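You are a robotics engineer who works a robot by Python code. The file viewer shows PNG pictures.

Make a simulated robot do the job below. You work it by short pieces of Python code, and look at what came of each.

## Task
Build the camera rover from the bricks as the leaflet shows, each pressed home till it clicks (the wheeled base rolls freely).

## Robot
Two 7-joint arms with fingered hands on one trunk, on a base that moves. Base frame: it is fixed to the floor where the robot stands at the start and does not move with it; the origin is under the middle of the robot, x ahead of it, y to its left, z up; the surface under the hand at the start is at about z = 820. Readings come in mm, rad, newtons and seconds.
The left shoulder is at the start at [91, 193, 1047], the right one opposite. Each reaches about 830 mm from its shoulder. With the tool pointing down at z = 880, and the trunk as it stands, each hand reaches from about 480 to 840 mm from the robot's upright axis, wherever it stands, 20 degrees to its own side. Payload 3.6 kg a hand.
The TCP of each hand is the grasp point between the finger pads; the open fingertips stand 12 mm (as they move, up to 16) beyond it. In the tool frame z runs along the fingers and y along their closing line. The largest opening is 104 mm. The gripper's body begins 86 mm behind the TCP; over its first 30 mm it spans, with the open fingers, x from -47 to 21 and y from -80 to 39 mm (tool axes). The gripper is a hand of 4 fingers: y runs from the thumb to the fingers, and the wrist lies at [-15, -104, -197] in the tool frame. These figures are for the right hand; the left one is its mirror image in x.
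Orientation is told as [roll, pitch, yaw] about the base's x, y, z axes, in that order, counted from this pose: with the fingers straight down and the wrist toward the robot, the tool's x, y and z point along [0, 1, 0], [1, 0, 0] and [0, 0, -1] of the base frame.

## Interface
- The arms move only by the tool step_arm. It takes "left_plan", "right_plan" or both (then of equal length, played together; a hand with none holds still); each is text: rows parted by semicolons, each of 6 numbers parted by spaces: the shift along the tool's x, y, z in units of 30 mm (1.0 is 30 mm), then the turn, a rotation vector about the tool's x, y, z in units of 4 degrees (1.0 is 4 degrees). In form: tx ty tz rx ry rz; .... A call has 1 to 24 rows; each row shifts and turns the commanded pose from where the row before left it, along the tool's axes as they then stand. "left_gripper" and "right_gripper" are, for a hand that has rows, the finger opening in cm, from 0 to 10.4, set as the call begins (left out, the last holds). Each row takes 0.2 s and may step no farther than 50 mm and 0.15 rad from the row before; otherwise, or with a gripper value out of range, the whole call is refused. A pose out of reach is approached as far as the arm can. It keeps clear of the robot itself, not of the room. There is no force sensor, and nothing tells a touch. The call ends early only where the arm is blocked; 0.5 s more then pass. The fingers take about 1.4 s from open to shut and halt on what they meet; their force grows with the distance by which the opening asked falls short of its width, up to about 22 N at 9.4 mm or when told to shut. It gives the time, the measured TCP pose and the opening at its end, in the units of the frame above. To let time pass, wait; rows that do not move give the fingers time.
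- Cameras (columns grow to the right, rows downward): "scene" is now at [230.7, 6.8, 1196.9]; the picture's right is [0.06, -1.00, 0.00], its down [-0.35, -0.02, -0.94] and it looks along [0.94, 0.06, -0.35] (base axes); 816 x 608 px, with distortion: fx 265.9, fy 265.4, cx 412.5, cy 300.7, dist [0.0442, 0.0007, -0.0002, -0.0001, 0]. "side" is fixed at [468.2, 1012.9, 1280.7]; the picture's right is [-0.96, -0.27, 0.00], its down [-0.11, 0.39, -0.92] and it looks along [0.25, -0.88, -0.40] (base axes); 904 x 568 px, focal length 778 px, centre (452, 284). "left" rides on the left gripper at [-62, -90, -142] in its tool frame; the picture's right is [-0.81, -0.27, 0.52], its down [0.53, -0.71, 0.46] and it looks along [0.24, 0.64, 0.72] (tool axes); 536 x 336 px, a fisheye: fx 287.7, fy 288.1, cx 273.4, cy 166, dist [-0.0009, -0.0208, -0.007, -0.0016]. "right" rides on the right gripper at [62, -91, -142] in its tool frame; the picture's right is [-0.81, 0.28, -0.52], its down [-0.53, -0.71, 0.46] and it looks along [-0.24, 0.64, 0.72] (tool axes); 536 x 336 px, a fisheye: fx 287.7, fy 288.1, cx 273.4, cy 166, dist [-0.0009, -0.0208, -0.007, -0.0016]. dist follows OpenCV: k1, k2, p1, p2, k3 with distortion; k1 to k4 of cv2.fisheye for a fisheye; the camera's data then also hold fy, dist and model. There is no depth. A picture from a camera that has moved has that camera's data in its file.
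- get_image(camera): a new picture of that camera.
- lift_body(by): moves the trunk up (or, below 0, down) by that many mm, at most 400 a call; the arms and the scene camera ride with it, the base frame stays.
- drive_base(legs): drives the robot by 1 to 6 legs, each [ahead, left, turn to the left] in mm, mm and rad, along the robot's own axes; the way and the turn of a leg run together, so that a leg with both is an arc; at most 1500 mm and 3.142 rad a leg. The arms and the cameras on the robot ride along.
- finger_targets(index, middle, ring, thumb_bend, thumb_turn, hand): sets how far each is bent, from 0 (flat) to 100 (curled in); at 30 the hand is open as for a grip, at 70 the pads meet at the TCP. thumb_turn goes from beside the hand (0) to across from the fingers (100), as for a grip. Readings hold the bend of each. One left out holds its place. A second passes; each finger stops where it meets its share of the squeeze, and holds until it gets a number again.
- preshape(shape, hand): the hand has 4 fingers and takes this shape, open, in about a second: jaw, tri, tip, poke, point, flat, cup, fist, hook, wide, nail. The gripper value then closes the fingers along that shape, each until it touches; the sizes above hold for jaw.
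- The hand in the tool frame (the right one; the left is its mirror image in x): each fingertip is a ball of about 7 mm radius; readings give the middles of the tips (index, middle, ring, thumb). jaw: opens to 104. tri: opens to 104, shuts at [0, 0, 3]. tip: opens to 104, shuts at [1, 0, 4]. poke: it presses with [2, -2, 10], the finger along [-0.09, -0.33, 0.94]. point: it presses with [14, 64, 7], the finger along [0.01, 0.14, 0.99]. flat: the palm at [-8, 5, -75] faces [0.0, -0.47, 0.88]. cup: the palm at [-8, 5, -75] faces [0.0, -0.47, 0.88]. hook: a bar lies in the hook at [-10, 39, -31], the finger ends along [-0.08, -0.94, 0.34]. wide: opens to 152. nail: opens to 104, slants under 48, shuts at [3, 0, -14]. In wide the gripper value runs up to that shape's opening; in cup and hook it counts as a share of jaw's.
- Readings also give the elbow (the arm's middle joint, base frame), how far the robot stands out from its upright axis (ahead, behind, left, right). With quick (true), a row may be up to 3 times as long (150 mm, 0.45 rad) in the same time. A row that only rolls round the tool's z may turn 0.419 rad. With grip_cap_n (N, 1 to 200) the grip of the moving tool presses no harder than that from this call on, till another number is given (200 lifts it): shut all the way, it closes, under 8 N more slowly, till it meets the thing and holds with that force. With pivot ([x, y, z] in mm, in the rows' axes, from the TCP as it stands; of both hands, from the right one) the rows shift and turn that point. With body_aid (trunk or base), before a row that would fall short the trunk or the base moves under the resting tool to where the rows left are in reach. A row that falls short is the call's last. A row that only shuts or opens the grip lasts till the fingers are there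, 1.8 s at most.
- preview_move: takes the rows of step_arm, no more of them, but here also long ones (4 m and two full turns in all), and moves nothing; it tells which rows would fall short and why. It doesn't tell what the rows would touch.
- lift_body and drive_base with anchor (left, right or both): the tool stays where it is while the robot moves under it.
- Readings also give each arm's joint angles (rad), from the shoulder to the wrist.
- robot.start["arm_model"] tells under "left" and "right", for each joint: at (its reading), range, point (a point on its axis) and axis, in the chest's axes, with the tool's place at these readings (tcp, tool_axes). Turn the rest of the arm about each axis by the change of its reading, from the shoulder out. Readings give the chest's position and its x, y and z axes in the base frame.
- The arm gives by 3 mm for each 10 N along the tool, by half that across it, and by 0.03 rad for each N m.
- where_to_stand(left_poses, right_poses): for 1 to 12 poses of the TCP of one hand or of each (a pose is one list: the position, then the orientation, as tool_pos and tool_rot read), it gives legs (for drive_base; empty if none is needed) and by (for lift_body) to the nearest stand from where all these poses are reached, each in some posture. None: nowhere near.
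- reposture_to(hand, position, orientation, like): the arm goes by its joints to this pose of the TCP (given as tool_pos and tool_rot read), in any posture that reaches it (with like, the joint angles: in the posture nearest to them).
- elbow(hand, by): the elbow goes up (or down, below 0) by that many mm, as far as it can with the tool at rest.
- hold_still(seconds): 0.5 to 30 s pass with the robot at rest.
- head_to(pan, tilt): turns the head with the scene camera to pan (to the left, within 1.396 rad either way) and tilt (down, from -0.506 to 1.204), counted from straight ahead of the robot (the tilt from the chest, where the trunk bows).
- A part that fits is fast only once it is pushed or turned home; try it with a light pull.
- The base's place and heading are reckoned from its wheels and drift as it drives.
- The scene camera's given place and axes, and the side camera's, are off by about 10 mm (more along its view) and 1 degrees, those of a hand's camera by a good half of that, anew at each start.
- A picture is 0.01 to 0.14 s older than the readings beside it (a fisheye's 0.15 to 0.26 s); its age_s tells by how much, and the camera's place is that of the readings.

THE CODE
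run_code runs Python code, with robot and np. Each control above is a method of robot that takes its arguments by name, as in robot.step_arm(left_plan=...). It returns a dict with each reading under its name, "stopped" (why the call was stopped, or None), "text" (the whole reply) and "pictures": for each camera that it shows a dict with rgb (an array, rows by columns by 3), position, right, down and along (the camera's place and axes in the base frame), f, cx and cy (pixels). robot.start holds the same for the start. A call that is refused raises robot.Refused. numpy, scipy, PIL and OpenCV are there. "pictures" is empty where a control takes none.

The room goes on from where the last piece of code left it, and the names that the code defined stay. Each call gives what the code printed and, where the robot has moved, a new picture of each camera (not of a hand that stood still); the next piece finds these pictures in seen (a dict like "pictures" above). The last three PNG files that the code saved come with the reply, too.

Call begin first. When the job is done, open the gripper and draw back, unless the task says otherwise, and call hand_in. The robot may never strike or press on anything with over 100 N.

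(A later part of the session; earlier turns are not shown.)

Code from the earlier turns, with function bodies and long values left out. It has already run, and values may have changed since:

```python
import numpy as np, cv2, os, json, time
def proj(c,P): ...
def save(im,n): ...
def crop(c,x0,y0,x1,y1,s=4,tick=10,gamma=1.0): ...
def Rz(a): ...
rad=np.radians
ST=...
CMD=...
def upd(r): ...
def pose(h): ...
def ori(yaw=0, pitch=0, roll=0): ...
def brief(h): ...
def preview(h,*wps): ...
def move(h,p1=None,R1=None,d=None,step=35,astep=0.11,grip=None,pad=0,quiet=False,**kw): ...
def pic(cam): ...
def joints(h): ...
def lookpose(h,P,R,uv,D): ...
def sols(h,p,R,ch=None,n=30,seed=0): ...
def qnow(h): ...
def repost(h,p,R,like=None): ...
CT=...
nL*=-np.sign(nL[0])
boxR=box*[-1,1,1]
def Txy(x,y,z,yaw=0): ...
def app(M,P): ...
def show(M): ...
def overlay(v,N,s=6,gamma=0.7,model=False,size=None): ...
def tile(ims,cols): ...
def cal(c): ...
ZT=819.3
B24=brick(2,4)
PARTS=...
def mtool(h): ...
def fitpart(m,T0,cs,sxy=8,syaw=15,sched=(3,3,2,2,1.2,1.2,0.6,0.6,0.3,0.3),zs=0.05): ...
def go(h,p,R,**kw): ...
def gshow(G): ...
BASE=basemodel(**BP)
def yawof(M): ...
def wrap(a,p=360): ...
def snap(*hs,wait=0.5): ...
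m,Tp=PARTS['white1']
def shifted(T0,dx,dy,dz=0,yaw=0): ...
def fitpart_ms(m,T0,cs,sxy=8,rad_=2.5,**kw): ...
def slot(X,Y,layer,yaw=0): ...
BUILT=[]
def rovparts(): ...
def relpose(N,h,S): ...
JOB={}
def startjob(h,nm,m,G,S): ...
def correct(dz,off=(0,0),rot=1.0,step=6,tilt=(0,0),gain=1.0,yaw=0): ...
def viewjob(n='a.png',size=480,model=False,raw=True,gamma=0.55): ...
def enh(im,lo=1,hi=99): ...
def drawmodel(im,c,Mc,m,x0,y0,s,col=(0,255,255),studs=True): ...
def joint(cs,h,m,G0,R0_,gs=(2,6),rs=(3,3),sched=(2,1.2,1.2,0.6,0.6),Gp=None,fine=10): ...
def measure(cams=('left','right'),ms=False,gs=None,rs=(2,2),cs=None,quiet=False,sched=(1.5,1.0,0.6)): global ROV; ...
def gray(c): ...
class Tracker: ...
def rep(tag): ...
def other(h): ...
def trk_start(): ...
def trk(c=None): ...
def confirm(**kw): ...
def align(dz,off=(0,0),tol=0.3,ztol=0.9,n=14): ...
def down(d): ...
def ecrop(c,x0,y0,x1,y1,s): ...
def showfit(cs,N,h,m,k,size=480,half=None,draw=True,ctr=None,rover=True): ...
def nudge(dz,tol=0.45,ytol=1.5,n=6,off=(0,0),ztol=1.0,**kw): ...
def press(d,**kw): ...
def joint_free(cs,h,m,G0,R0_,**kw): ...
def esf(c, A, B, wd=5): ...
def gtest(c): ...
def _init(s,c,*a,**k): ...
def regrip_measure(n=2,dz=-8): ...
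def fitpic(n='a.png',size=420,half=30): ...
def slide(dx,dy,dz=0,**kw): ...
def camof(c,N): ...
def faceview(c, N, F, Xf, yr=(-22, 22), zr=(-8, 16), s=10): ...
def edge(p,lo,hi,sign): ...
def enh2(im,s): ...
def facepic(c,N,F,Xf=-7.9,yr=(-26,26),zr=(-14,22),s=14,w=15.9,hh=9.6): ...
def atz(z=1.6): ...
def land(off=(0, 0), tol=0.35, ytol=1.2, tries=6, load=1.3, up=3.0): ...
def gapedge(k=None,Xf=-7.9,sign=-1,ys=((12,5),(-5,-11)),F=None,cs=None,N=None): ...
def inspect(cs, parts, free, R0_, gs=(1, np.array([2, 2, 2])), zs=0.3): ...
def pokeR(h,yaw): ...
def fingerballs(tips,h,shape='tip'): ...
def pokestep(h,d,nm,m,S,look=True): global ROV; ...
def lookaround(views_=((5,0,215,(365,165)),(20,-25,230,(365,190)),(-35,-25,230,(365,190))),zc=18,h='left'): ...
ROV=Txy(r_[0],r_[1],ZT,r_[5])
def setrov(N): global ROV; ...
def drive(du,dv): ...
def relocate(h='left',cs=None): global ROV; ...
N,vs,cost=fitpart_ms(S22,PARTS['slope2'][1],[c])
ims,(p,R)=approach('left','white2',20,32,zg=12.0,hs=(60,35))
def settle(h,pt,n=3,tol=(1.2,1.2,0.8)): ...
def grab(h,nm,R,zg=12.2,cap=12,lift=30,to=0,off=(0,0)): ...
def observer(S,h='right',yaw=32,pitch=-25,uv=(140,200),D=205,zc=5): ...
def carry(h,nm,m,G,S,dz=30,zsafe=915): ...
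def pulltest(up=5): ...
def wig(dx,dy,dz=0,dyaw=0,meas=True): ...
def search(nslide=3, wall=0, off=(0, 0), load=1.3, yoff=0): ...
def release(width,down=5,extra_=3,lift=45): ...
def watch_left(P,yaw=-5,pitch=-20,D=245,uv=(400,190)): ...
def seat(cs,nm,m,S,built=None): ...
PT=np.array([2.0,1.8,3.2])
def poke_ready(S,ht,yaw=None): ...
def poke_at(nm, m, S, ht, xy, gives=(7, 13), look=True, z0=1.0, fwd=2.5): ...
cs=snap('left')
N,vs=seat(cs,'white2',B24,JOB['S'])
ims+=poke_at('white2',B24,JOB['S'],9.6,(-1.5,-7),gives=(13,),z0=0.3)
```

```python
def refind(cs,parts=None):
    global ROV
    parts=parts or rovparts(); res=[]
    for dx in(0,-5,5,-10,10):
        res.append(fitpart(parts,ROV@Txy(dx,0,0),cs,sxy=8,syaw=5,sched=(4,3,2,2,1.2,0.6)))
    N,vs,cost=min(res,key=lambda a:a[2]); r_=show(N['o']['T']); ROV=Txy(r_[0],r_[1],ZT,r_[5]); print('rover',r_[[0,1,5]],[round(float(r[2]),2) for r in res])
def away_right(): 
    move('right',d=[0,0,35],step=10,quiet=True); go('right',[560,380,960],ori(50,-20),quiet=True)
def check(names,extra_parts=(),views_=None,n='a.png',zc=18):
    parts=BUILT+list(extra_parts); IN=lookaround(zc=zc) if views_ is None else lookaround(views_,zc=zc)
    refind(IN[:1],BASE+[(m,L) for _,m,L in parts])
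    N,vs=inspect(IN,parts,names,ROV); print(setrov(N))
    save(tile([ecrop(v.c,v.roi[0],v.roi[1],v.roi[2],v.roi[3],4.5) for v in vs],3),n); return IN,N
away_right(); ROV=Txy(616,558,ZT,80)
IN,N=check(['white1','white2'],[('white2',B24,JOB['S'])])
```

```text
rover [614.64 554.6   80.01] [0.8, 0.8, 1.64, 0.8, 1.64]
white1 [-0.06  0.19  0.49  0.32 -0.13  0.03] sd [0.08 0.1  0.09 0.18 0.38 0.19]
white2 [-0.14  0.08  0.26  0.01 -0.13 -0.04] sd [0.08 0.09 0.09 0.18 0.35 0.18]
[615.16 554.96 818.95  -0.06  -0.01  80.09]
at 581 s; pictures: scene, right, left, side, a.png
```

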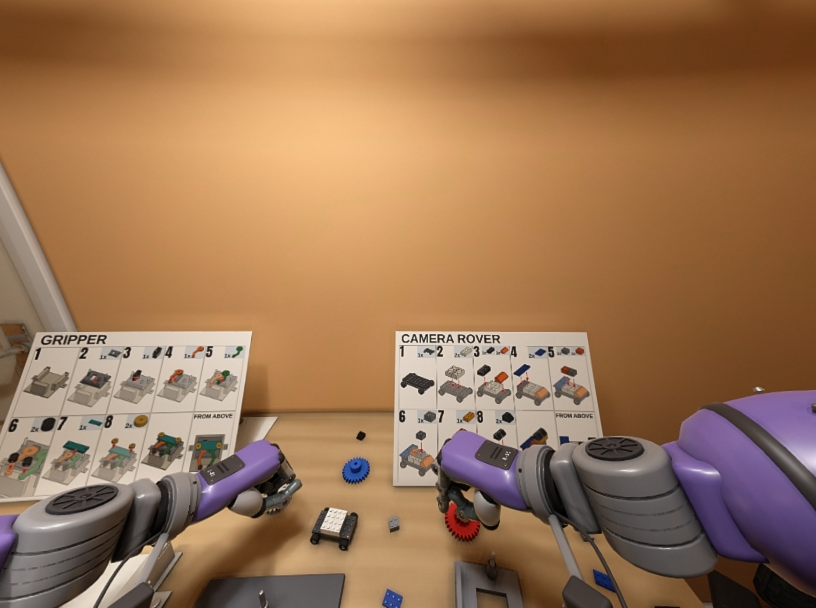

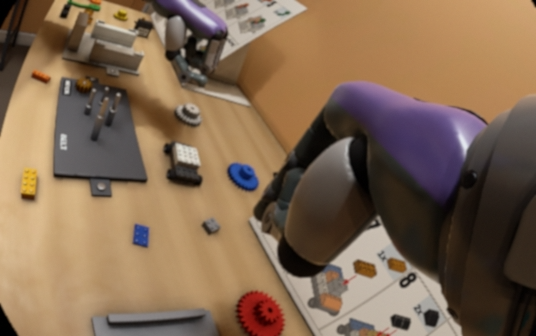

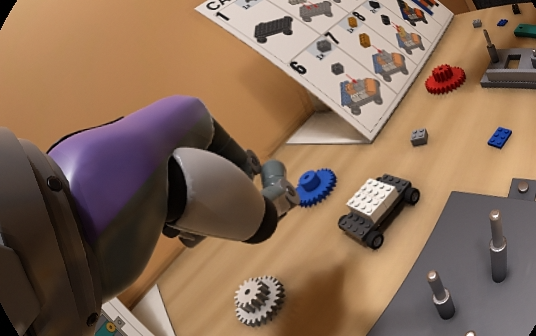

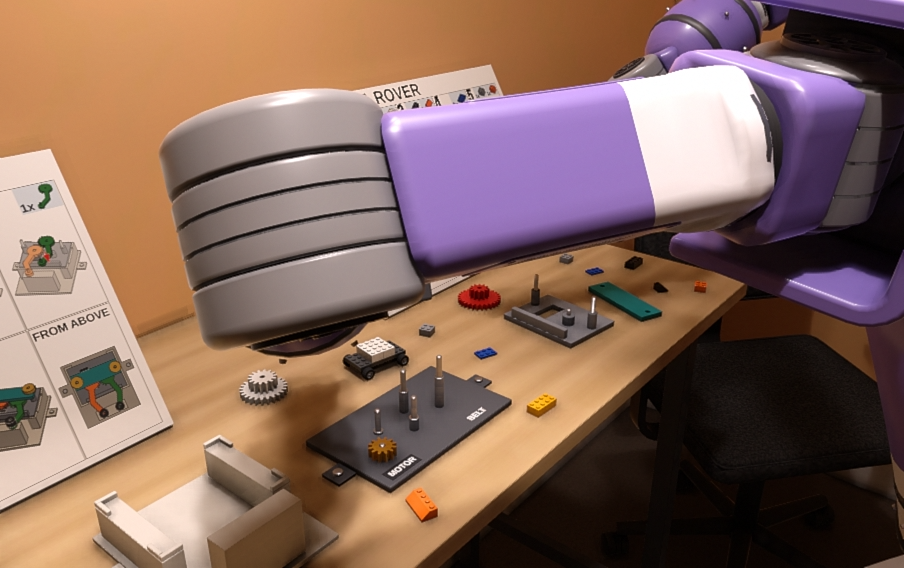

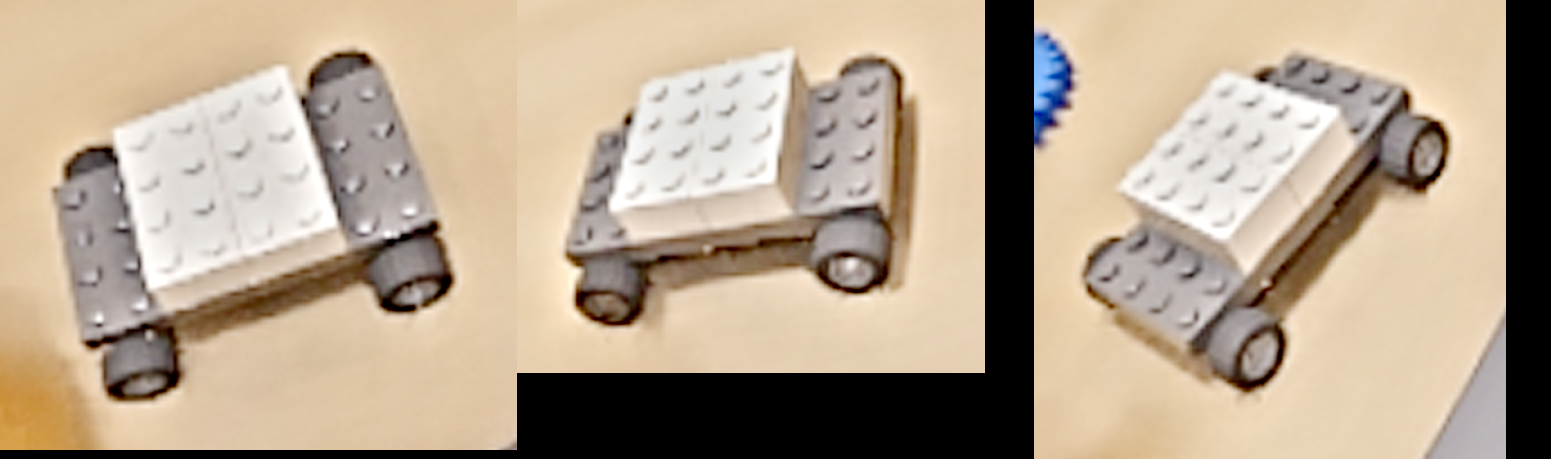

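```python
BUILT.append(('white2',B24,slot(-8,0,0)))
def getpart(nm): return [x for x in BUILT if x[0]==nm][0]
def poke_at(nm,m,S,ht,xy,give=13,z0=1.0,fwd=2.5,pic_=True):
    h='right'; Rp=CMD[h][1]; f=Rp[:,1]*[1,1,0]; f/=np.linalg.norm(f); top=app(ROV@S,[xy[0],xy[1],ht+z0+1.7])[0]-fwd*f
    e=pose(h)[0]-CMD[h][0]; move(h,top+[0,0,7+9]-Rp@PT-e,Rp,step=8,quiet=True); upd(robot.hold_still(seconds=0.5))
    tip=app(mtool(h),ST['right_fingertips'][0])[0]; d=top+[0,0,7+3]-tip; move(h,d=d,step=8,quiet=True); upd(robot.hold_still(seconds=0.5))
    e0=float(np.clip((pose(h)[0]-CMD[h][0])[2],-1,1.5)); move(h,d=[0,0,-4],step=2,quiet=True); log=[]
    for k in range(5):
        cur=(pose(h)[0]-CMD[h][0])[2]-e0; log.append((round(float(cur),1),round(float(pose(h)[0][2]),1)))
        if cur>give-1: break
        move(h,d=[0,0,-min(give-cur,6)],step=1.5,quiet=True)
    cur=(pose(h)[0]-CMD[h][0])[2]-e0; print('  pressed',xy,'~%d N'%(cur/0.3),log); upd(robot.hold_still(seconds=0.5))
    c=snap('left',wait=0)[0]; u=proj(cal(c),app(ROV@S,[0,0,6]))[0]; im=ecrop(c,u[0]-45,u[1]-45,u[0]+45,u[1]+45,4)
    move(h,d=[0,0,max(cur,0)+1],step=2,quiet=True); move(h,d=[0,0,32],step=6,quiet=True)
    cs=snap('left'); refind(cs,BASE+[(mm,L) for n,mm,L in BUILT if n!=nm]+[(m,S@Txy(0,0,0.4))]); N,vs=seat(cs,nm,m,S); setrov(N); JOB['seat']=show(N[nm]['T'])
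    return [im]
def fix_posture(h,p,R,like):
    q=qnow(h)
    if q[5]>0 or q[2]<-2.2:
        go(h,p,R,quiet=True); repost(h,p,R,like=like)
fix_posture('right',[520,330,1060],ori(50,-15),[1.8,0.6,-1.2,1.9,1.0,-1.1,0.6])
watch_left(app(ROV,[0,0,26])[0])
_,m,S=getpart('white1'); poke_ready(S,9.6); joints('right')
ims=poke_at('white1',m,S,9.6,(0,8),give=13,z0=0.2)+poke_at('white1',m,S,9.6,(0,-8),give=13,z0=0.2)
save(tile(ims,4),'a.png')
```

```text
right [ 520.1  331.7 1059.5] [  0.1 -15.   50. ] err [ 0.1  1.7 -0.5] [0.   0.07 0.03] open 0.0 stop None t 585.0
right [ 1.515  1.114 -0.735  2.41   1.367 -1.107  0.358] elbow [ 318.  -33. 1112.]
right [ 1.45   0.272 -1.054  1.41   1.508 -0.925 -0.588] elbow [ 428.  176. 1012.]
  pressed (0, 8) ~44 N [(0.5, 856.7), (5.2, 855.4), (9.9, 854.1), (13.4, 854.5)]
rover [615.22 559.36  80.15] [1.21, 1.88, 1.21, 1.68, 1.21]
white1 [ 0.01  0.   -6.32 -3.07  3.58 -0.14] sd [0.03 0.03 0.23 0.7  0.54 0.05]
  pressed (0, -8) ~44 N [(-0.3, 856.3), (4.5, 855.1), (10.5, 855.1), (13.3, 855.4)]
rover [615.09 559.23  80.26] [1.02, 1.02, 1.02, 1.72, 1.75]
white1 [0.   0.   0.06 0.02 0.18 0.  ] sd [0.03 0.03 0.11 0.32 0.38 0.05]
at 614 s; pictures: scene, right, left, side, a.png
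```

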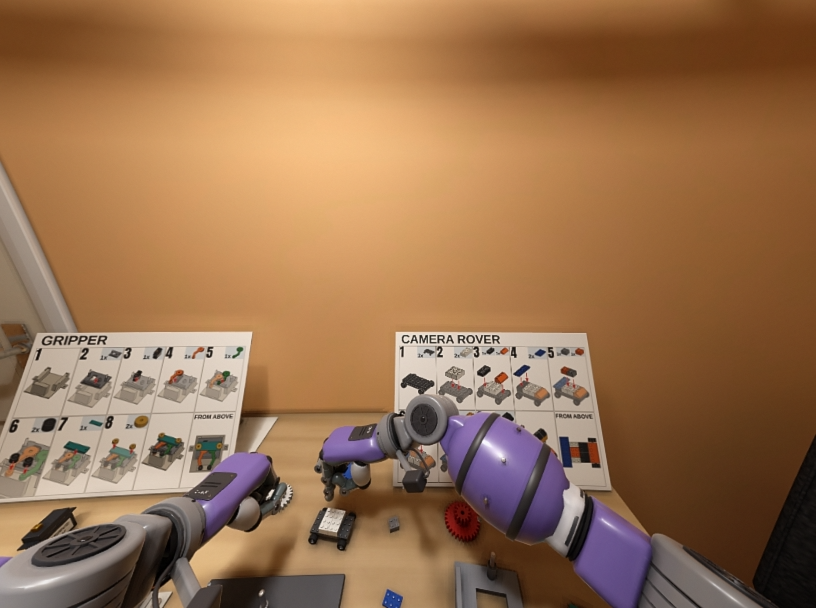

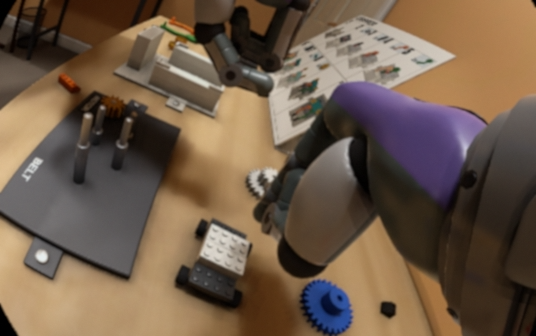

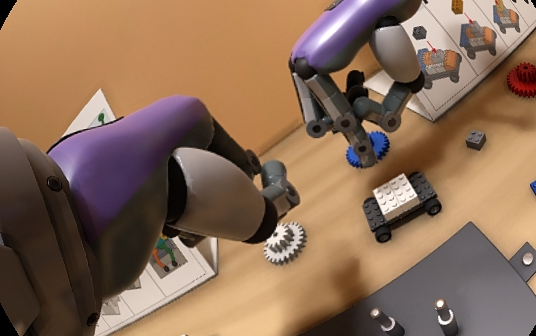

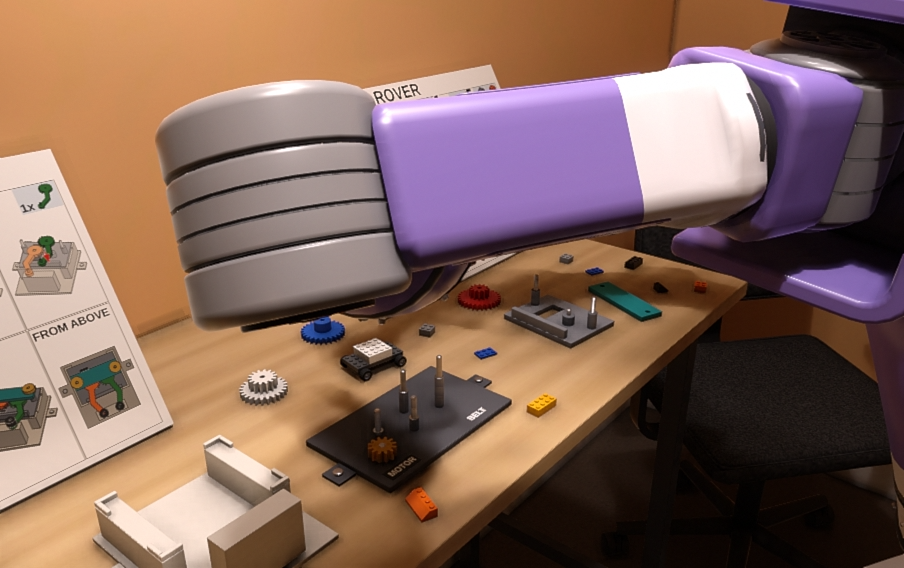

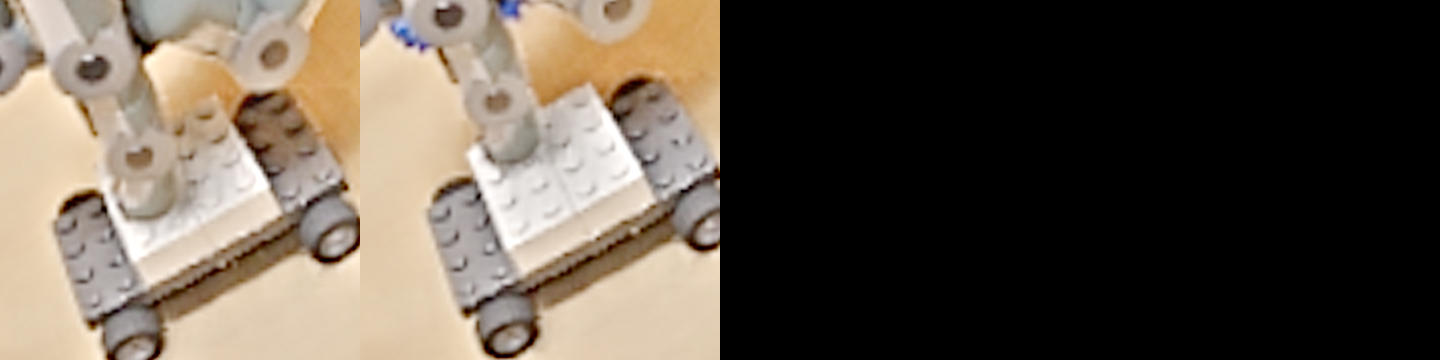

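```python
import inspect as _insp
away_right()
c=pic('scene'); s=pic('side')
save(crop(c,200,180,620,480,2.4,0,0.8),'a.png')
save(crop(s,250,150,750,480,2.2,0,0.8),'b.png')
for k in PARTS: print(k,show(PARTS[k][1]))
print(show(ROV)); brief('left'); brief('right')
```

```text
yellow [416.64 508.93 819.3    0.     0.    -3.2 ]
white1 [449.51 437.28 819.3    0.    -0.   -95.49]
blue1 [534.34 453.33 819.3    0.     0.   -19.  ]
grey1 [623.44 458.53 819.3    0.     0.    17.  ]
black24 [530.47  88.76 819.29   0.     0.     2.83]
blue2 [562.5  149.33 819.29  -0.    -0.   -20.76]
grey2 [618.05 140.64 819.28  -0.    -0.     2.12]
orange22 [415.29 108.91 819.3   -0.    -0.    21.45]
slope1 [ 457.55  145.74  819.3    -0.      0.   -126.69]
slope2 [808.52 550.36 819.32   0.    -0.   153.26]
white2 [816.14 679.13 819.3   -0.    -0.   109.81]
oslope [ 407.9   704.82  819.29   -0.     -0.   -110.98]
[615.16 559.17 819.3    0.     0.    80.14]
left [583.6 641.2 918.4] [  0.2 -20.2  -5. ] err [-1.7  1.2  0.8] [ 0.14 -0.24  0.07] open 96.1 stop None t 616.8
right [557.7 381.6 960.8] [ -0.1 -20.3  49.7] err [-2.3  1.6  0.8] [ 0.23 -0.26 -0.34] open 0.0 stop None t 616.8
at 617 s; pictures: scene, right, side, a.png, b.png
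```

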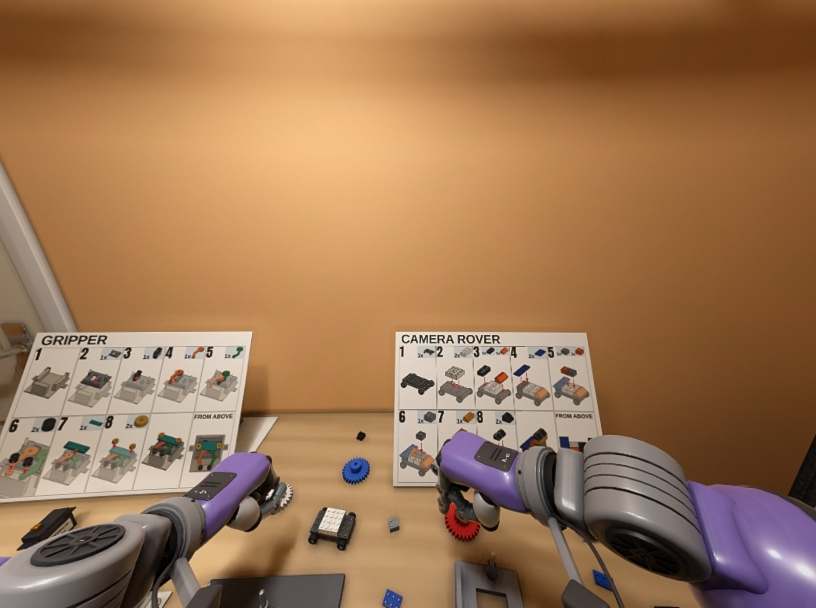

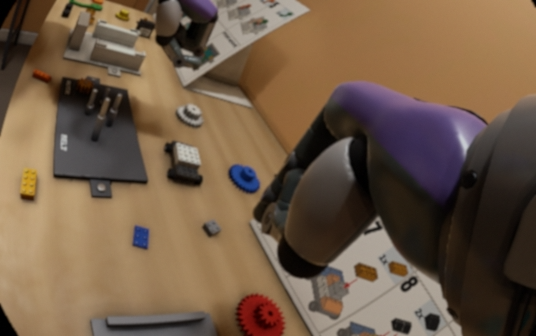

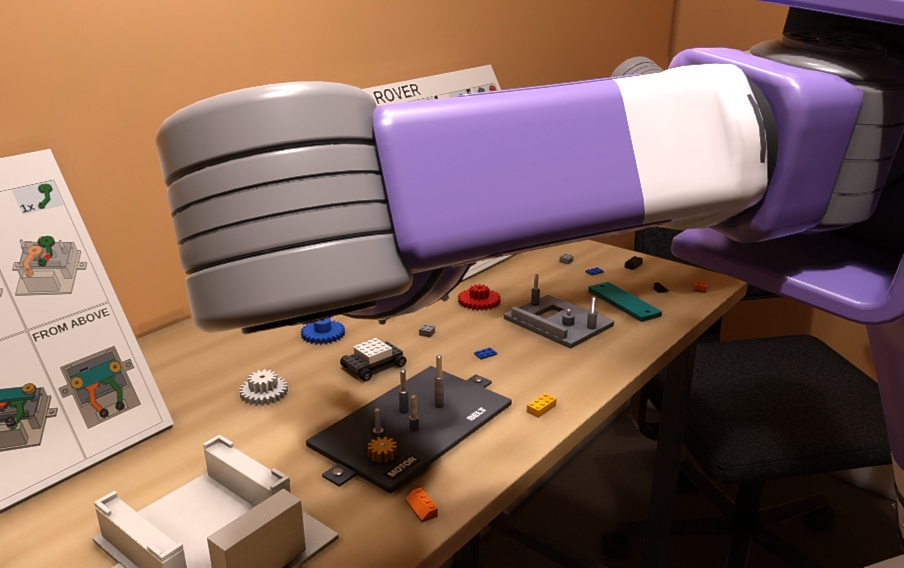

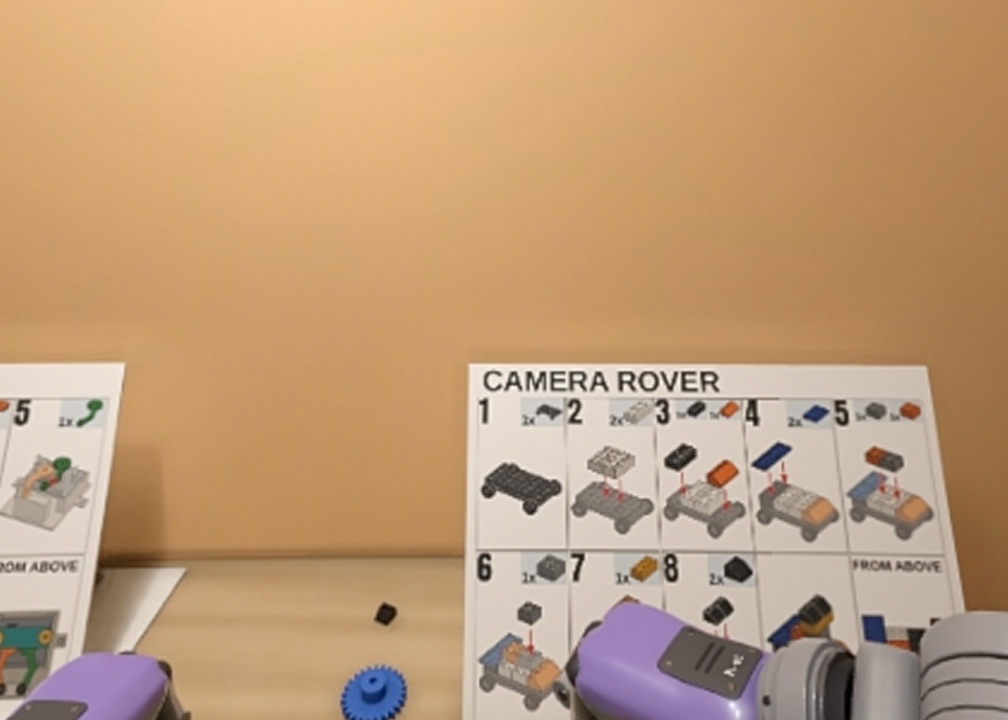

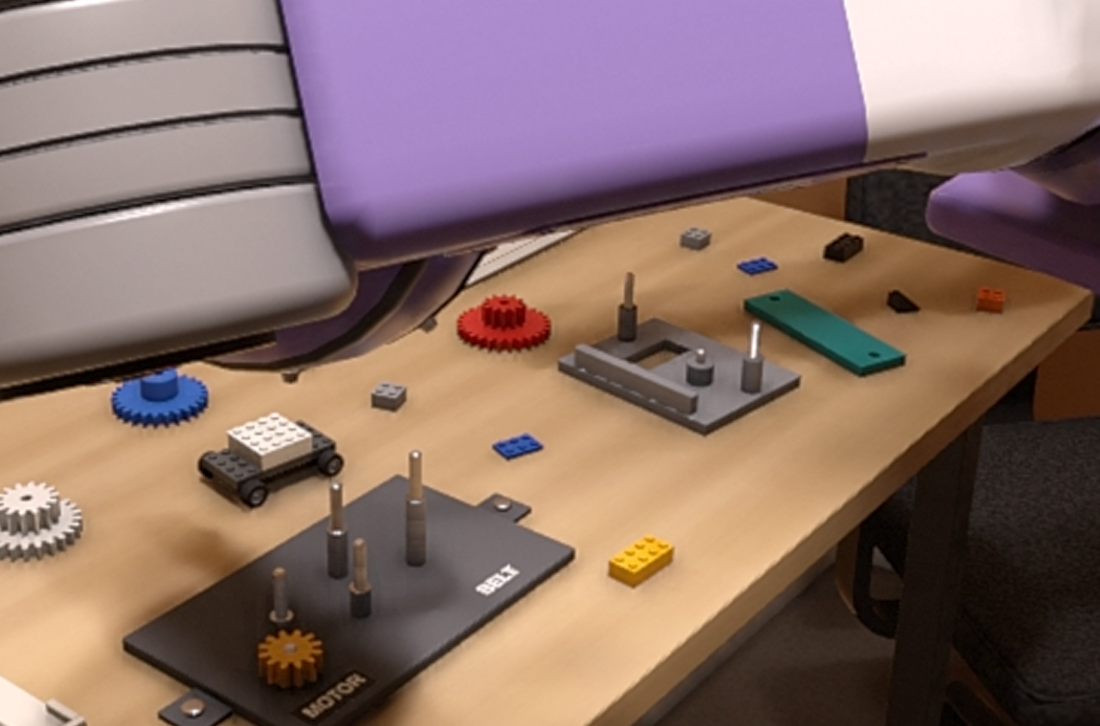

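```python
print(CT, nL); print(boxR.shape); print(np.unique(boxR.round(),axis=0)[:40])
def leafdist(P):
    P=np.atleast_2d(P); o=CT['BL']; a=CT['BR']-o; b=CT['TL']-o
    la,lb=np.linalg.norm(a),np.linalg.norm(b); a=a/la; b=b-(b@a)*a; lb=np.linalg.norm(b); b/=lb
    s=np.clip((P-o)@a,0,la); t=np.clip((P-o)@b,0,lb); return np.linalg.norm(P-(o+s[:,None]*a+t[:,None]*b),axis=1)
def dense(lo,hi,n=7): return np.array([[x,y,z] for x in np.linspace(lo[0],hi[0],n) for y in np.linspace(lo[1],hi[1],n) for z in np.linspace(lo[2],hi[2],n)])
HB={'right':np.vstack([dense([-47,-80,-129],[24,50,-60]),dense([40,-115,-170],[85,-68,-120],4)])}
HB['left']=HB['right']*[-1,1,1]
P0=PARTS['slope2'][1][:3,3]+[0,0,13]
for yaw in(63,55):
  for roll in(-30,-40,-50,30,40):
    R=ori(yaw,0,roll); B=P0+HB['right']@R.T; w=P0+R@[-15,-104,-197]
    s=sols('right',P0,R,n=10)
    print(yaw,roll,'leaf',leafdist(B).min().round(),'wrist',w.round(),leafdist(w).round(),'zmin',B[:,2].min().round(),'umax',B[:,0].max().round(),len(s),[(round(x[0],2),x[1].round(1),x[2].round()) for x in s[:1]])
```

```text
{'TL': array([ 841.143,  469.635, 1083.   ]), 'BL': array([684.143, 465.635, 829.   ]), 'TR': array([ 823.143,   62.635, 1088.   ]), 'BR': array([669.143,  60.635, 833.   ])} [-0.85   0.044  0.525]
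(8, 3)
[[ -47  -52 -129]
 [ -47  -52  -12]
 [ -47   41 -129]
 [ -47   41  -12]
 [  28  -52 -129]
 [  28  -52  -12]
 [  28   41 -129]
 [  28   41  -12]]
63 -30 leaf 21.0 wrist [ 685.  497. 1010.] [100.] zmin 872.0 umax 841.0 6 [(np.float64(0.16), array([ 1.7, -0.2, -1.2,  0.5,  0.8, -0.6, -0.5]), array([ 449.,  338., 1067.]))]
63 -40 leaf 25.0 wrist [659. 510. 993.] [117.] zmin 863.0 umax 829.0 7 [(np.float64(0.22), array([ 1.8, -0.2, -1.9,  0.7,  0.8, -0.5,  0.1]), array([ 462.,  320., 1090.]))]
63 -50 leaf 28.0 wrist [635. 522. 970.] [129.] zmin 844.0 umax 817.0 7 [(np.float64(0.23), array([ 1.8, -0.2, -1.9,  0.7,  0.4, -0.6,  0.4]), array([ 460.,  319., 1080.]))]
63 30 leaf 0.0 wrist [861. 407. 995.] [65.] zmin 861.0 umax 925.0 0 []
63 40 leaf 0.0 wrist [884. 395. 974.] [97.] zmin 848.0 umax 937.0 0 []
55 -30 leaf 25.0 wrist [ 679.  514. 1010.] [112.] zmin 872.0 umax 846.0 5 [(np.float64(0.08), array([ 1.6, -0.3, -1. ,  0.4, -2.7,  0.7,  2.8]), array([ 440.,  359., 1066.]))]
55 -40 leaf 29.0 wrist [655. 531. 993.] [130.] zmin 863.0 umax 835.0 7 [(np.float64(0.12), array([ 1.6, -0.3, -1.1,  0.6,  0.2, -0.7, -0.1]), array([ 435.,  349., 1044.]))]
55 -50 leaf 33.0 wrist [633. 546. 970.] [143.] zmin 844.0 umax 824.0 8 [(np.float64(0.13), array([ 1.6, -0.3, -1.3,  0.6, -0. , -0.7,  0.1]), array([ 431.,  349., 1036.]))]
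55 30 leaf 0.0 wrist [840. 401. 995.] [48.] zmin 861.0 umax 923.0 0 []
55 40 leaf 0.0 wrist [862. 386. 974.] [78.] zmin 848.0 umax 935.0 0 []
at 617 s; pictures: none, as the robot has not moved
```

```python
go('left',[560,740,990],ori(-15,-20))
upd(robot.preshape(shape='tip',hand='right'))
Rr=ori(60,0,-38)
Pst=np.array([745,635,ZT+13])
for yw in(20,30,40):
    print(yw,[(round(x[0],2),x[1].round(1)) for x in sols('right',Pst,ori(yw,0,-38),n=8)[:1]],[(round(x[0],2),x[1].round(1)) for x in sols('left',Pst,ori(yw),n=8)[:1]])
print(preview('right',([640,500,980],ori(55,-10,-15)),([730,580,930],Rr),(P0+[-30,15,45],Rr),(P0,Rr),(P0+[0,0,30],Rr),(Pst+[0,0,30],ori(30,0,-38)),(Pst,ori(30,0,-38))))
```

```text
left [558.9 741.  988.9] [  0.1 -20.  -15. ] err [-1.1  1.  -1.1] [ 0.05 -0.01  0.01] open 96.1 stop None t 618.1
20 [] [(np.float64(0.65), array([ 1.3,  0.5, -0.9,  1.4,  0.4, -1.4,  1. ]))]
30 [] [(np.float64(0.54), array([ 1.4,  0.5, -0.9,  1.4,  0.3, -1.5,  1.1]))]
40 [] [(np.float64(0.44), array([ 1.4,  0.4, -0.9,  1.3,  0.2, -1.6,  1.3]))]
right hand would fall short: row 12, 13, 14 (row 12: joint 2 at its end (1 is at the shoulder); short by 18.0 mm and 0.087 rad; no clear posture reaches the last pose from here; it does with the base 71.0 mm ahead and 71.0 to the left; with body_aid the robot looks for a place from which the rows are in reach)
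right fingertips at the last pose, as now bent (base frame): [[992.0, 292.0, 830.0], [929.0, 308.0, 876.0], [927.0, 300.0, 892.0], [877.0, 278.0, 831.0]]
at 621 s; pictures: scene, right, left, side
```

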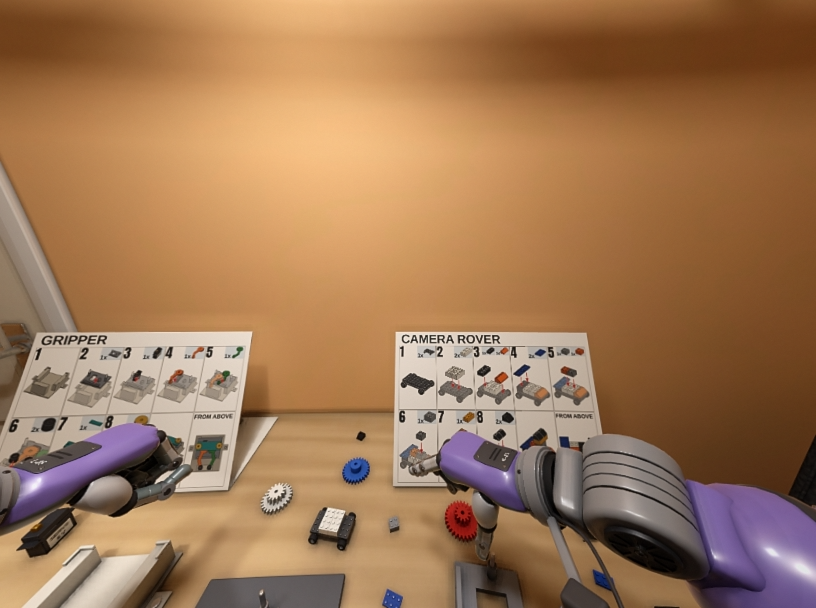

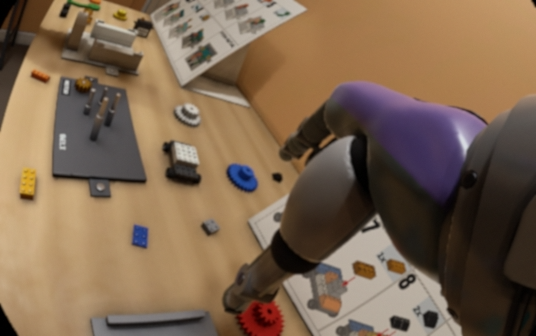

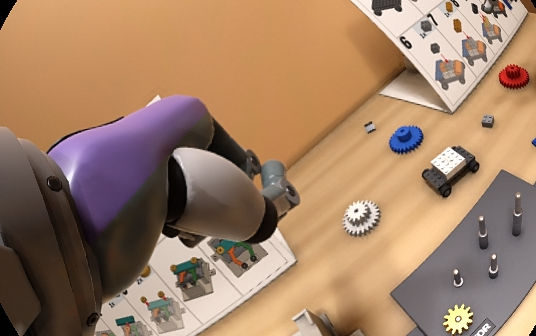

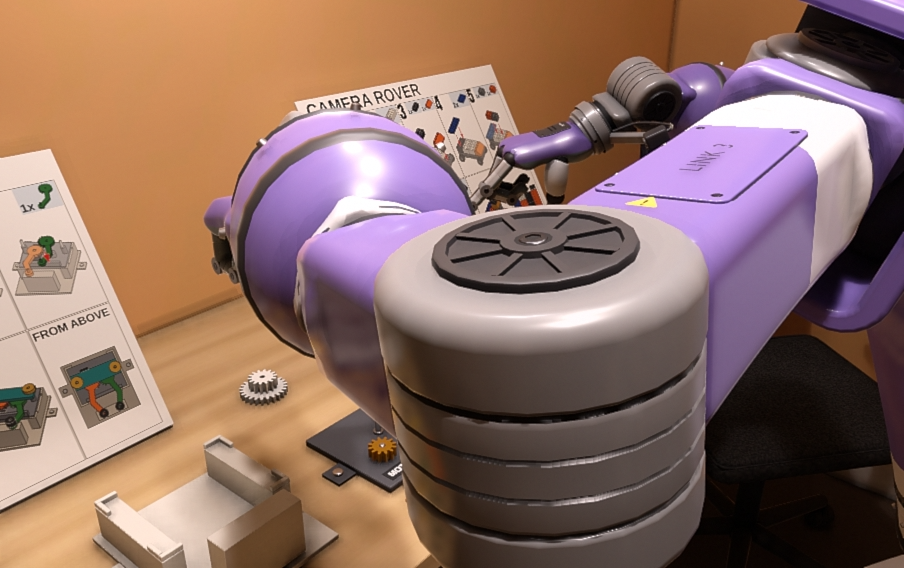

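```python
for yaw in(63,55):
  for roll in(-25,-35,-45):
    R=ori(yaw,0,roll); B=P0+HB['left']@R.T; w=P0+R@[15,-104,-197]
    s=sols('left',P0,R,n=10)
    print(yaw,roll,'leaf',leafdist(B).min().round(),'wrist',w.round(),leafdist(w).round(),'zmin',B[:,2].min().round(),'umax',B[:,0].max().round(),len(s),[(round(x[0],2),x[1].round(1),x[2].round()) for x in s[:1]])
print(ST['right_fingertips'])
joints('left')
Rr=ori(58,0,-35)
print(preview('left',([640,640,980],ori(30,-10,-15)),([730,590,930],Rr),(P0+[-30,15,45],Rr),(P0,Rr),(P0+[0,0,30],Rr),(Pst+[0,0,30],ori(10,0,-35)),(Pst,ori(10,0,-35))))
```

```text
63 -25 leaf 3.0 wrist [ 675.  502. 1005.] [107.] zmin 867.0 umax 828.0 7 [(np.float64(0.64), array([ 1.6,  0.3, -1.2,  1.1,  0.3, -1.4,  2.1]), array([ 448.,  678., 1035.]))]
63 -35 leaf 11.0 wrist [650. 515. 985.] [122.] zmin 855.0 umax 818.0 7 [(np.float64(0.54), array([ 1.7,  0.4, -1.6,  1.2,  0.4, -1.2,  2.5]), array([ 451.,  711., 1062.]))]
63 -45 leaf 31.0 wrist [628. 526. 961.] [132.] zmin 842.0 umax 809.0 10 [(np.float64(0.14), array([ 1.9,  0.4, -2. ,  1.3, -2.7,  1.1, -0.2]), array([ 464.,  714., 1107.]))]
55 -25 leaf 2.0 wrist [ 670.  521. 1005.] [119.] zmin 867.0 umax 834.0 7 [(np.float64(0.73), array([ 1.6,  0.3, -1.3,  1.2,  0.4, -1.3,  2. ]), array([ 443.,  699., 1036.]))]
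55 -35 leaf 22.0 wrist [646. 537. 985.] [135.] zmin 855.0 umax 825.0 7 [(np.float64(0.61), array([ 1.7,  0.4, -1.6,  1.3,  0.4, -1.1,  2.4]), array([ 447.,  730., 1069.]))]
55 -45 leaf 38.0 wrist [626. 551. 961.] [147.] zmin 842.0 umax 816.0 10 [(np.float64(0.17), array([ 1. , -0.2,  0.1,  1.3, -0.4, -0.9,  1.3]), array([340., 554., 916.]))]
[[0.3, 56.3, 2.8], [-8.7, -4.2, -47.4], [-25.0, -7.2, -54.5], [0.8, -56.7, 3.8]]
left [ 2.344  1.745 -1.955  2.325  0.981 -0.618  0.59 ] elbow [ 148.  933. 1150.]
every row is in reach
left fingertips at the last pose, as now bent (base frame): [[938.0, 314.0, 883.0], [938.0, 327.0, 873.0], [939.0, 342.0, 869.0], [952.0, 276.0, 859.0]]
at 623 s; pictures: scene, side
```

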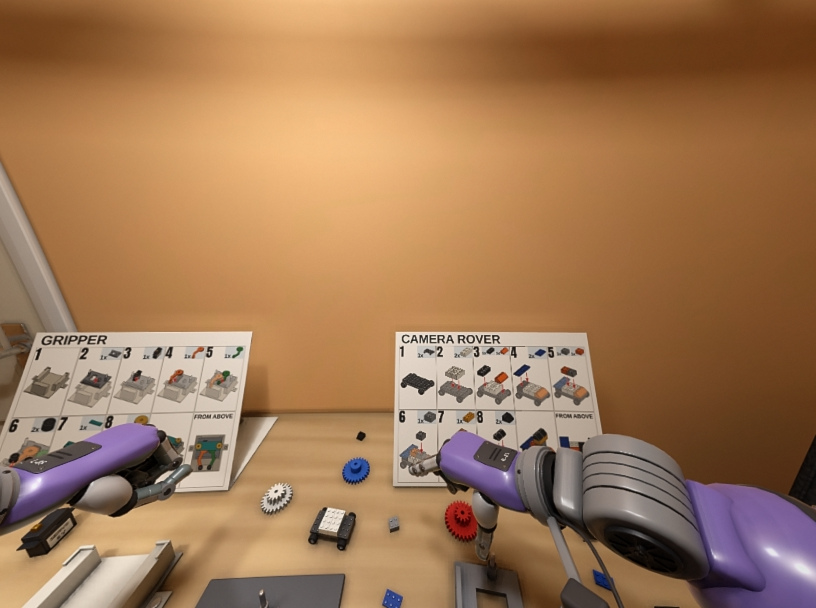

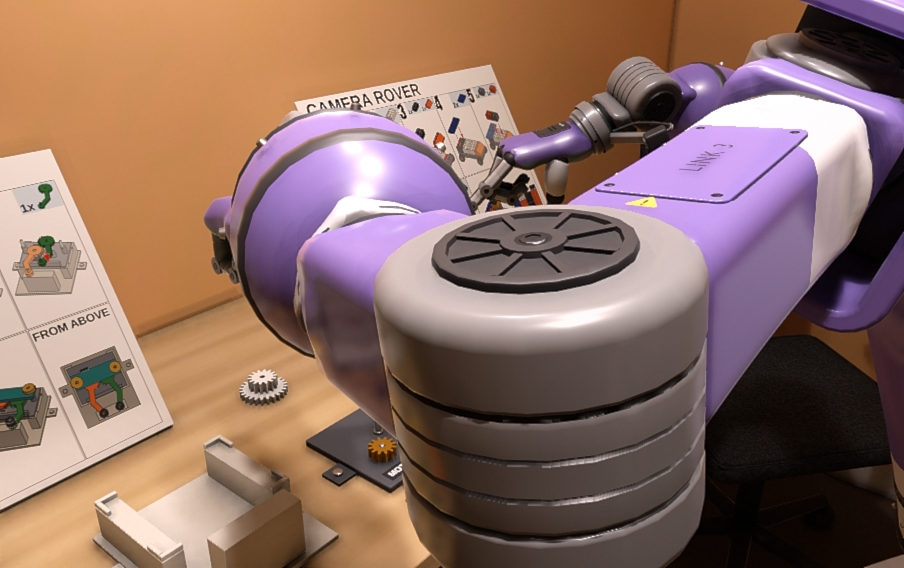

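```python
go('right',[520,290,985],ori(35,-20),grip=30)
upd(robot.preshape(shape='tip',hand='left'))
Rr=ori(55,0,-42)
go('left',[640,650,980],ori(25,-10,-15),grip=30); go('left',[730,600,930],Rr)
m,Tp=PARTS['slope2']
def ballpose(Tp,R,loc): # TCP so that the middle between the tip balls lies at loc (part frame)
    return app(Tp,loc)[0]-R@[0,0,3.6]
p=ballpose(Tp,Rr,[-3,0,8.2])-45*Rr[:,2]
go('left',p,Rr,step=15); joints('left')
cs=snap('left'); N,vs,cost=fitpart_ms(m,Tp,cs); print(show(N['o']['T']),cost)
save(tile([overlay(v,N,size=400) for v in vs]+[ecrop(cs[0],*vs[0].roi,8)],2),'a.png')
print(ST['left_fingertips'])
```

```text
Traceback (most recent call last):
  File "code92", line 1, in <module>
    go('right',[520,290,985],ori(35,-20),grip=30)
    ~~^^^^^^^^^^^^^^^^^^^^^^^^^^^^^^^^^^^^^^^^^^^
RuntimeError: right hand would fall short: row 2 (row 2: joint 4 at its end (1 is at the shoulder); short by 22.0 mm and 0.052 rad; the last pose is in reach with the trunk moved by 50.0 mm; with body_aid the robot looks for a place from which the rows are in reach)
at 625 s; pictures: scene, side
```

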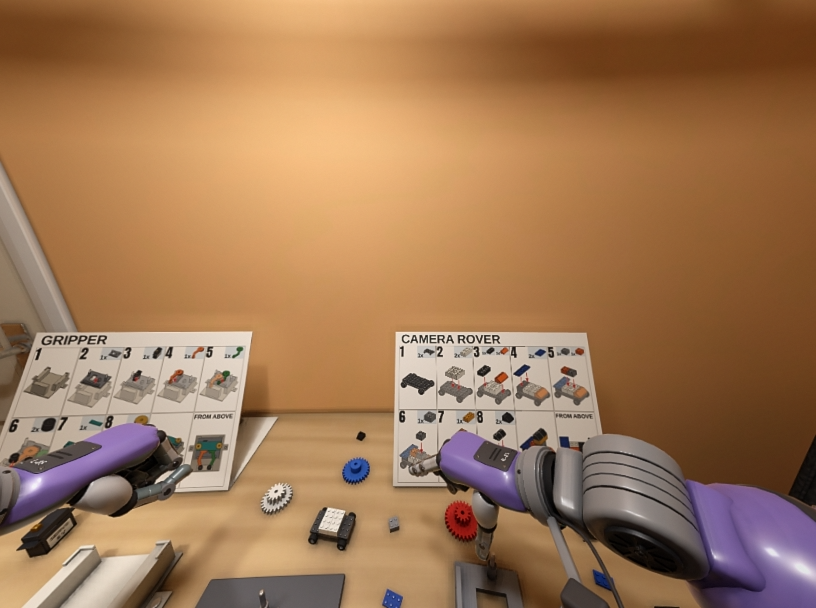

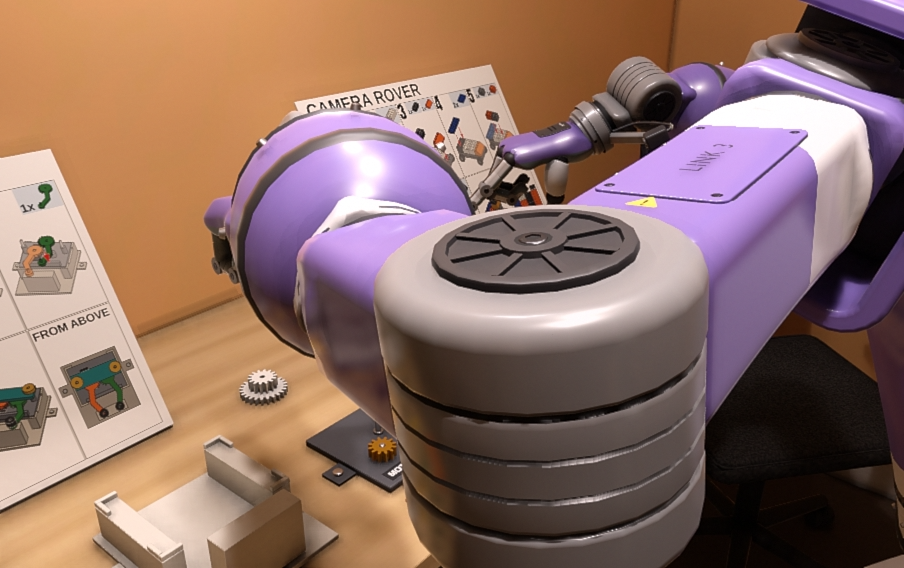

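```python
go('right',[570,300,960],ori(50,-15),grip=30)
upd(robot.preshape(shape='tip',hand='left'))
Rr=ori(55,0,-42)
go('left',[640,650,980],ori(25,-10,-15),grip=30); go('left',[730,600,930],Rr)
m,Tp=PARTS['slope2']
def ballpose(Tp,R,loc): # TCP so that the middle between the tip balls lies at loc (part frame)
    return app(Tp,loc)[0]-R@[0,0,3.6]
p=ballpose(Tp,Rr,[-3,0,8.2])-45*Rr[:,2]
go('left',p,Rr,step=15); joints('left')
cs=snap('left'); N,vs,cost=fitpart_ms(m,Tp,cs); print(show(N['o']['T']),cost)
save(tile([overlay(v,N,size=400) for v in vs]+[ecrop(cs[0],*vs[0].roi,8)],2),'a.png')
print(ST['left_fingertips'])
```

```text
right [567.7 302.4 958.7] [ -0.2 -15.   50. ] err [-2.3  2.4 -1.3] [-0.1  -0.13 -0.08] open 48.5 stop None t 628.5
left [639.2 650.  980.5] [-15.2  -9.9  25.1] err [-0.8 -0.   0.5] [-0.25 -0.02  0.05] open 31.6 stop None t 631.9
left [730.3 599.9 929.3] [-41.9   0.   55.2] err [ 0.3 -0.1 -0.7] [0.03 0.05 0.18] open 31.1 stop None t 633.8
left [785.5 567.1 862.7] [-41.9  -0.2  55. ] err [ 0.9 -0.6 -0.9] [ 0.17 -0.05  0.  ] open 31.1 stop None t 635.7
left [ 1.836  0.576 -1.84   1.506  0.363 -1.07   2.686] elbow [ 436.  770. 1112.]
[808.28 549.99 819.32   0.    -0.   152.92] 0.8394737839698792
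[[0.1, 22.3, 4.0], [9.1, -3.3, -47.7], [25.1, -7.1, -55.5], [0.8, -23.3, 3.7]]
at 636 s; pictures: scene, right, left, side, a.png
```

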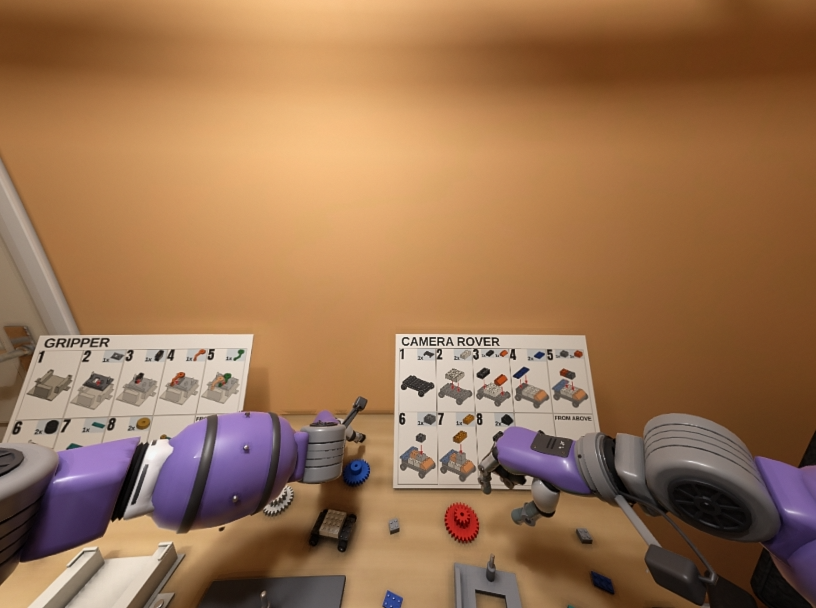

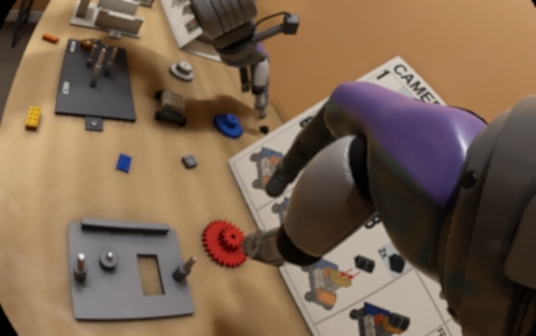

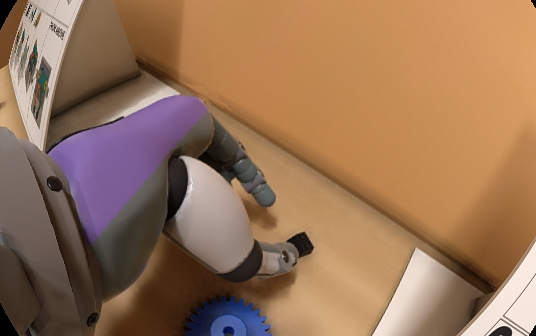

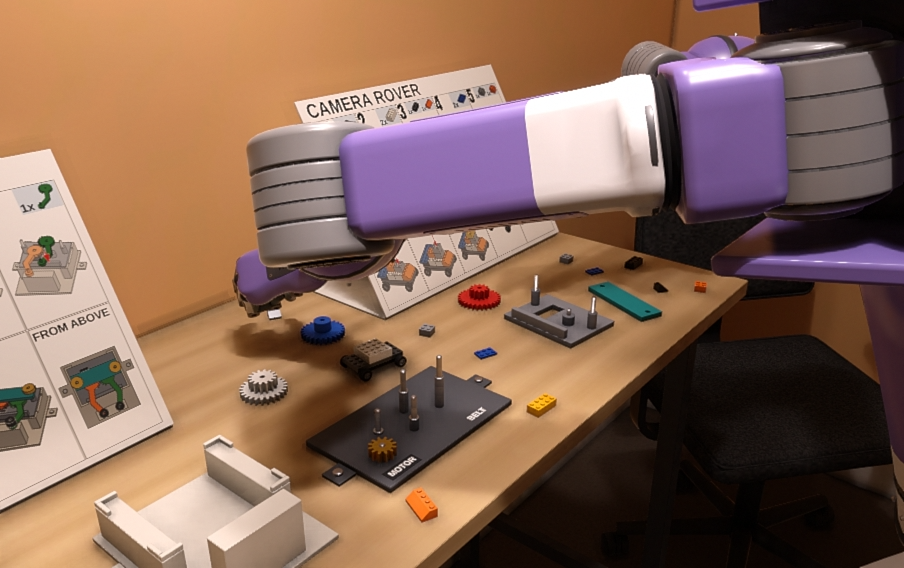

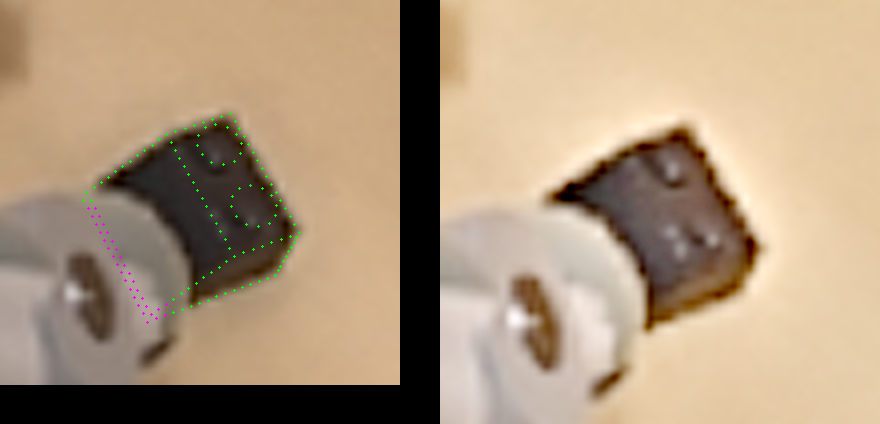

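```python
Tp=N['o']['T']; PARTS['slope2']=(m,Tp); Rr=ori(57,0,-42)
pt=ballpose(Tp,Rr,[-3,0,8.4]); e=pose('left')[0]-CMD['left'][0]
go('left',pt+[0,0,16]-e,Rr,step=10); upd(robot.hold_still(seconds=0.5)); e=pose('left')[0]-CMD['left'][0]
move('left',pt+[0,0,4]-e,step=5,quiet=True); upd(robot.hold_still(seconds=0.5)); e=pose('left')[0]-CMD['left'][0]
move('left',pt-e,step=2,quiet=True); settle('left',pt); print('at',(pose('left')[0]-pt).round(1)); c0=snap('left',wait=0)
move('left',grip=0,pad=4,grip_cap_n=8); c1=snap('left')
move('left',d=[0,0,20],step=5,pad=1); c2=snap('left'); print(ST['left_fingertips'])
save(tile([ecrop(c[0],225,175,325,275,3) for c in(c0,c1,c2)],3),'a.png')
```

```text
left [807.6 550.2 847.8] [-41.9  -0.1  57. ] err [-0.3 -0.3  0.8] [ 0.08  0.02 -0.05] open 31.1 stop None t 637.4
at [ 0.2 -1.4  1.5]
left [808.8 552.  831.7] [-42.3  -0.5  57. ] err [0.3 1.  5.6] [ 0.23 -0.49  0.01] open 8.9 stop None t 644.9
left [807.4 549.8 844.5] [-41.9  -0.3  57. ] err [-1.1 -1.3 -1.6] [ 0.27 -0.11  0.01] open 12.2 stop None t 646.6
[[-1.2, 11.4, 4.7], [8.4, -2.4, -55.8], [25.0, -5.3, -63.4], [-1.6, -15.9, 2.9]]
at 647 s; pictures: scene, left, side, a.png
```

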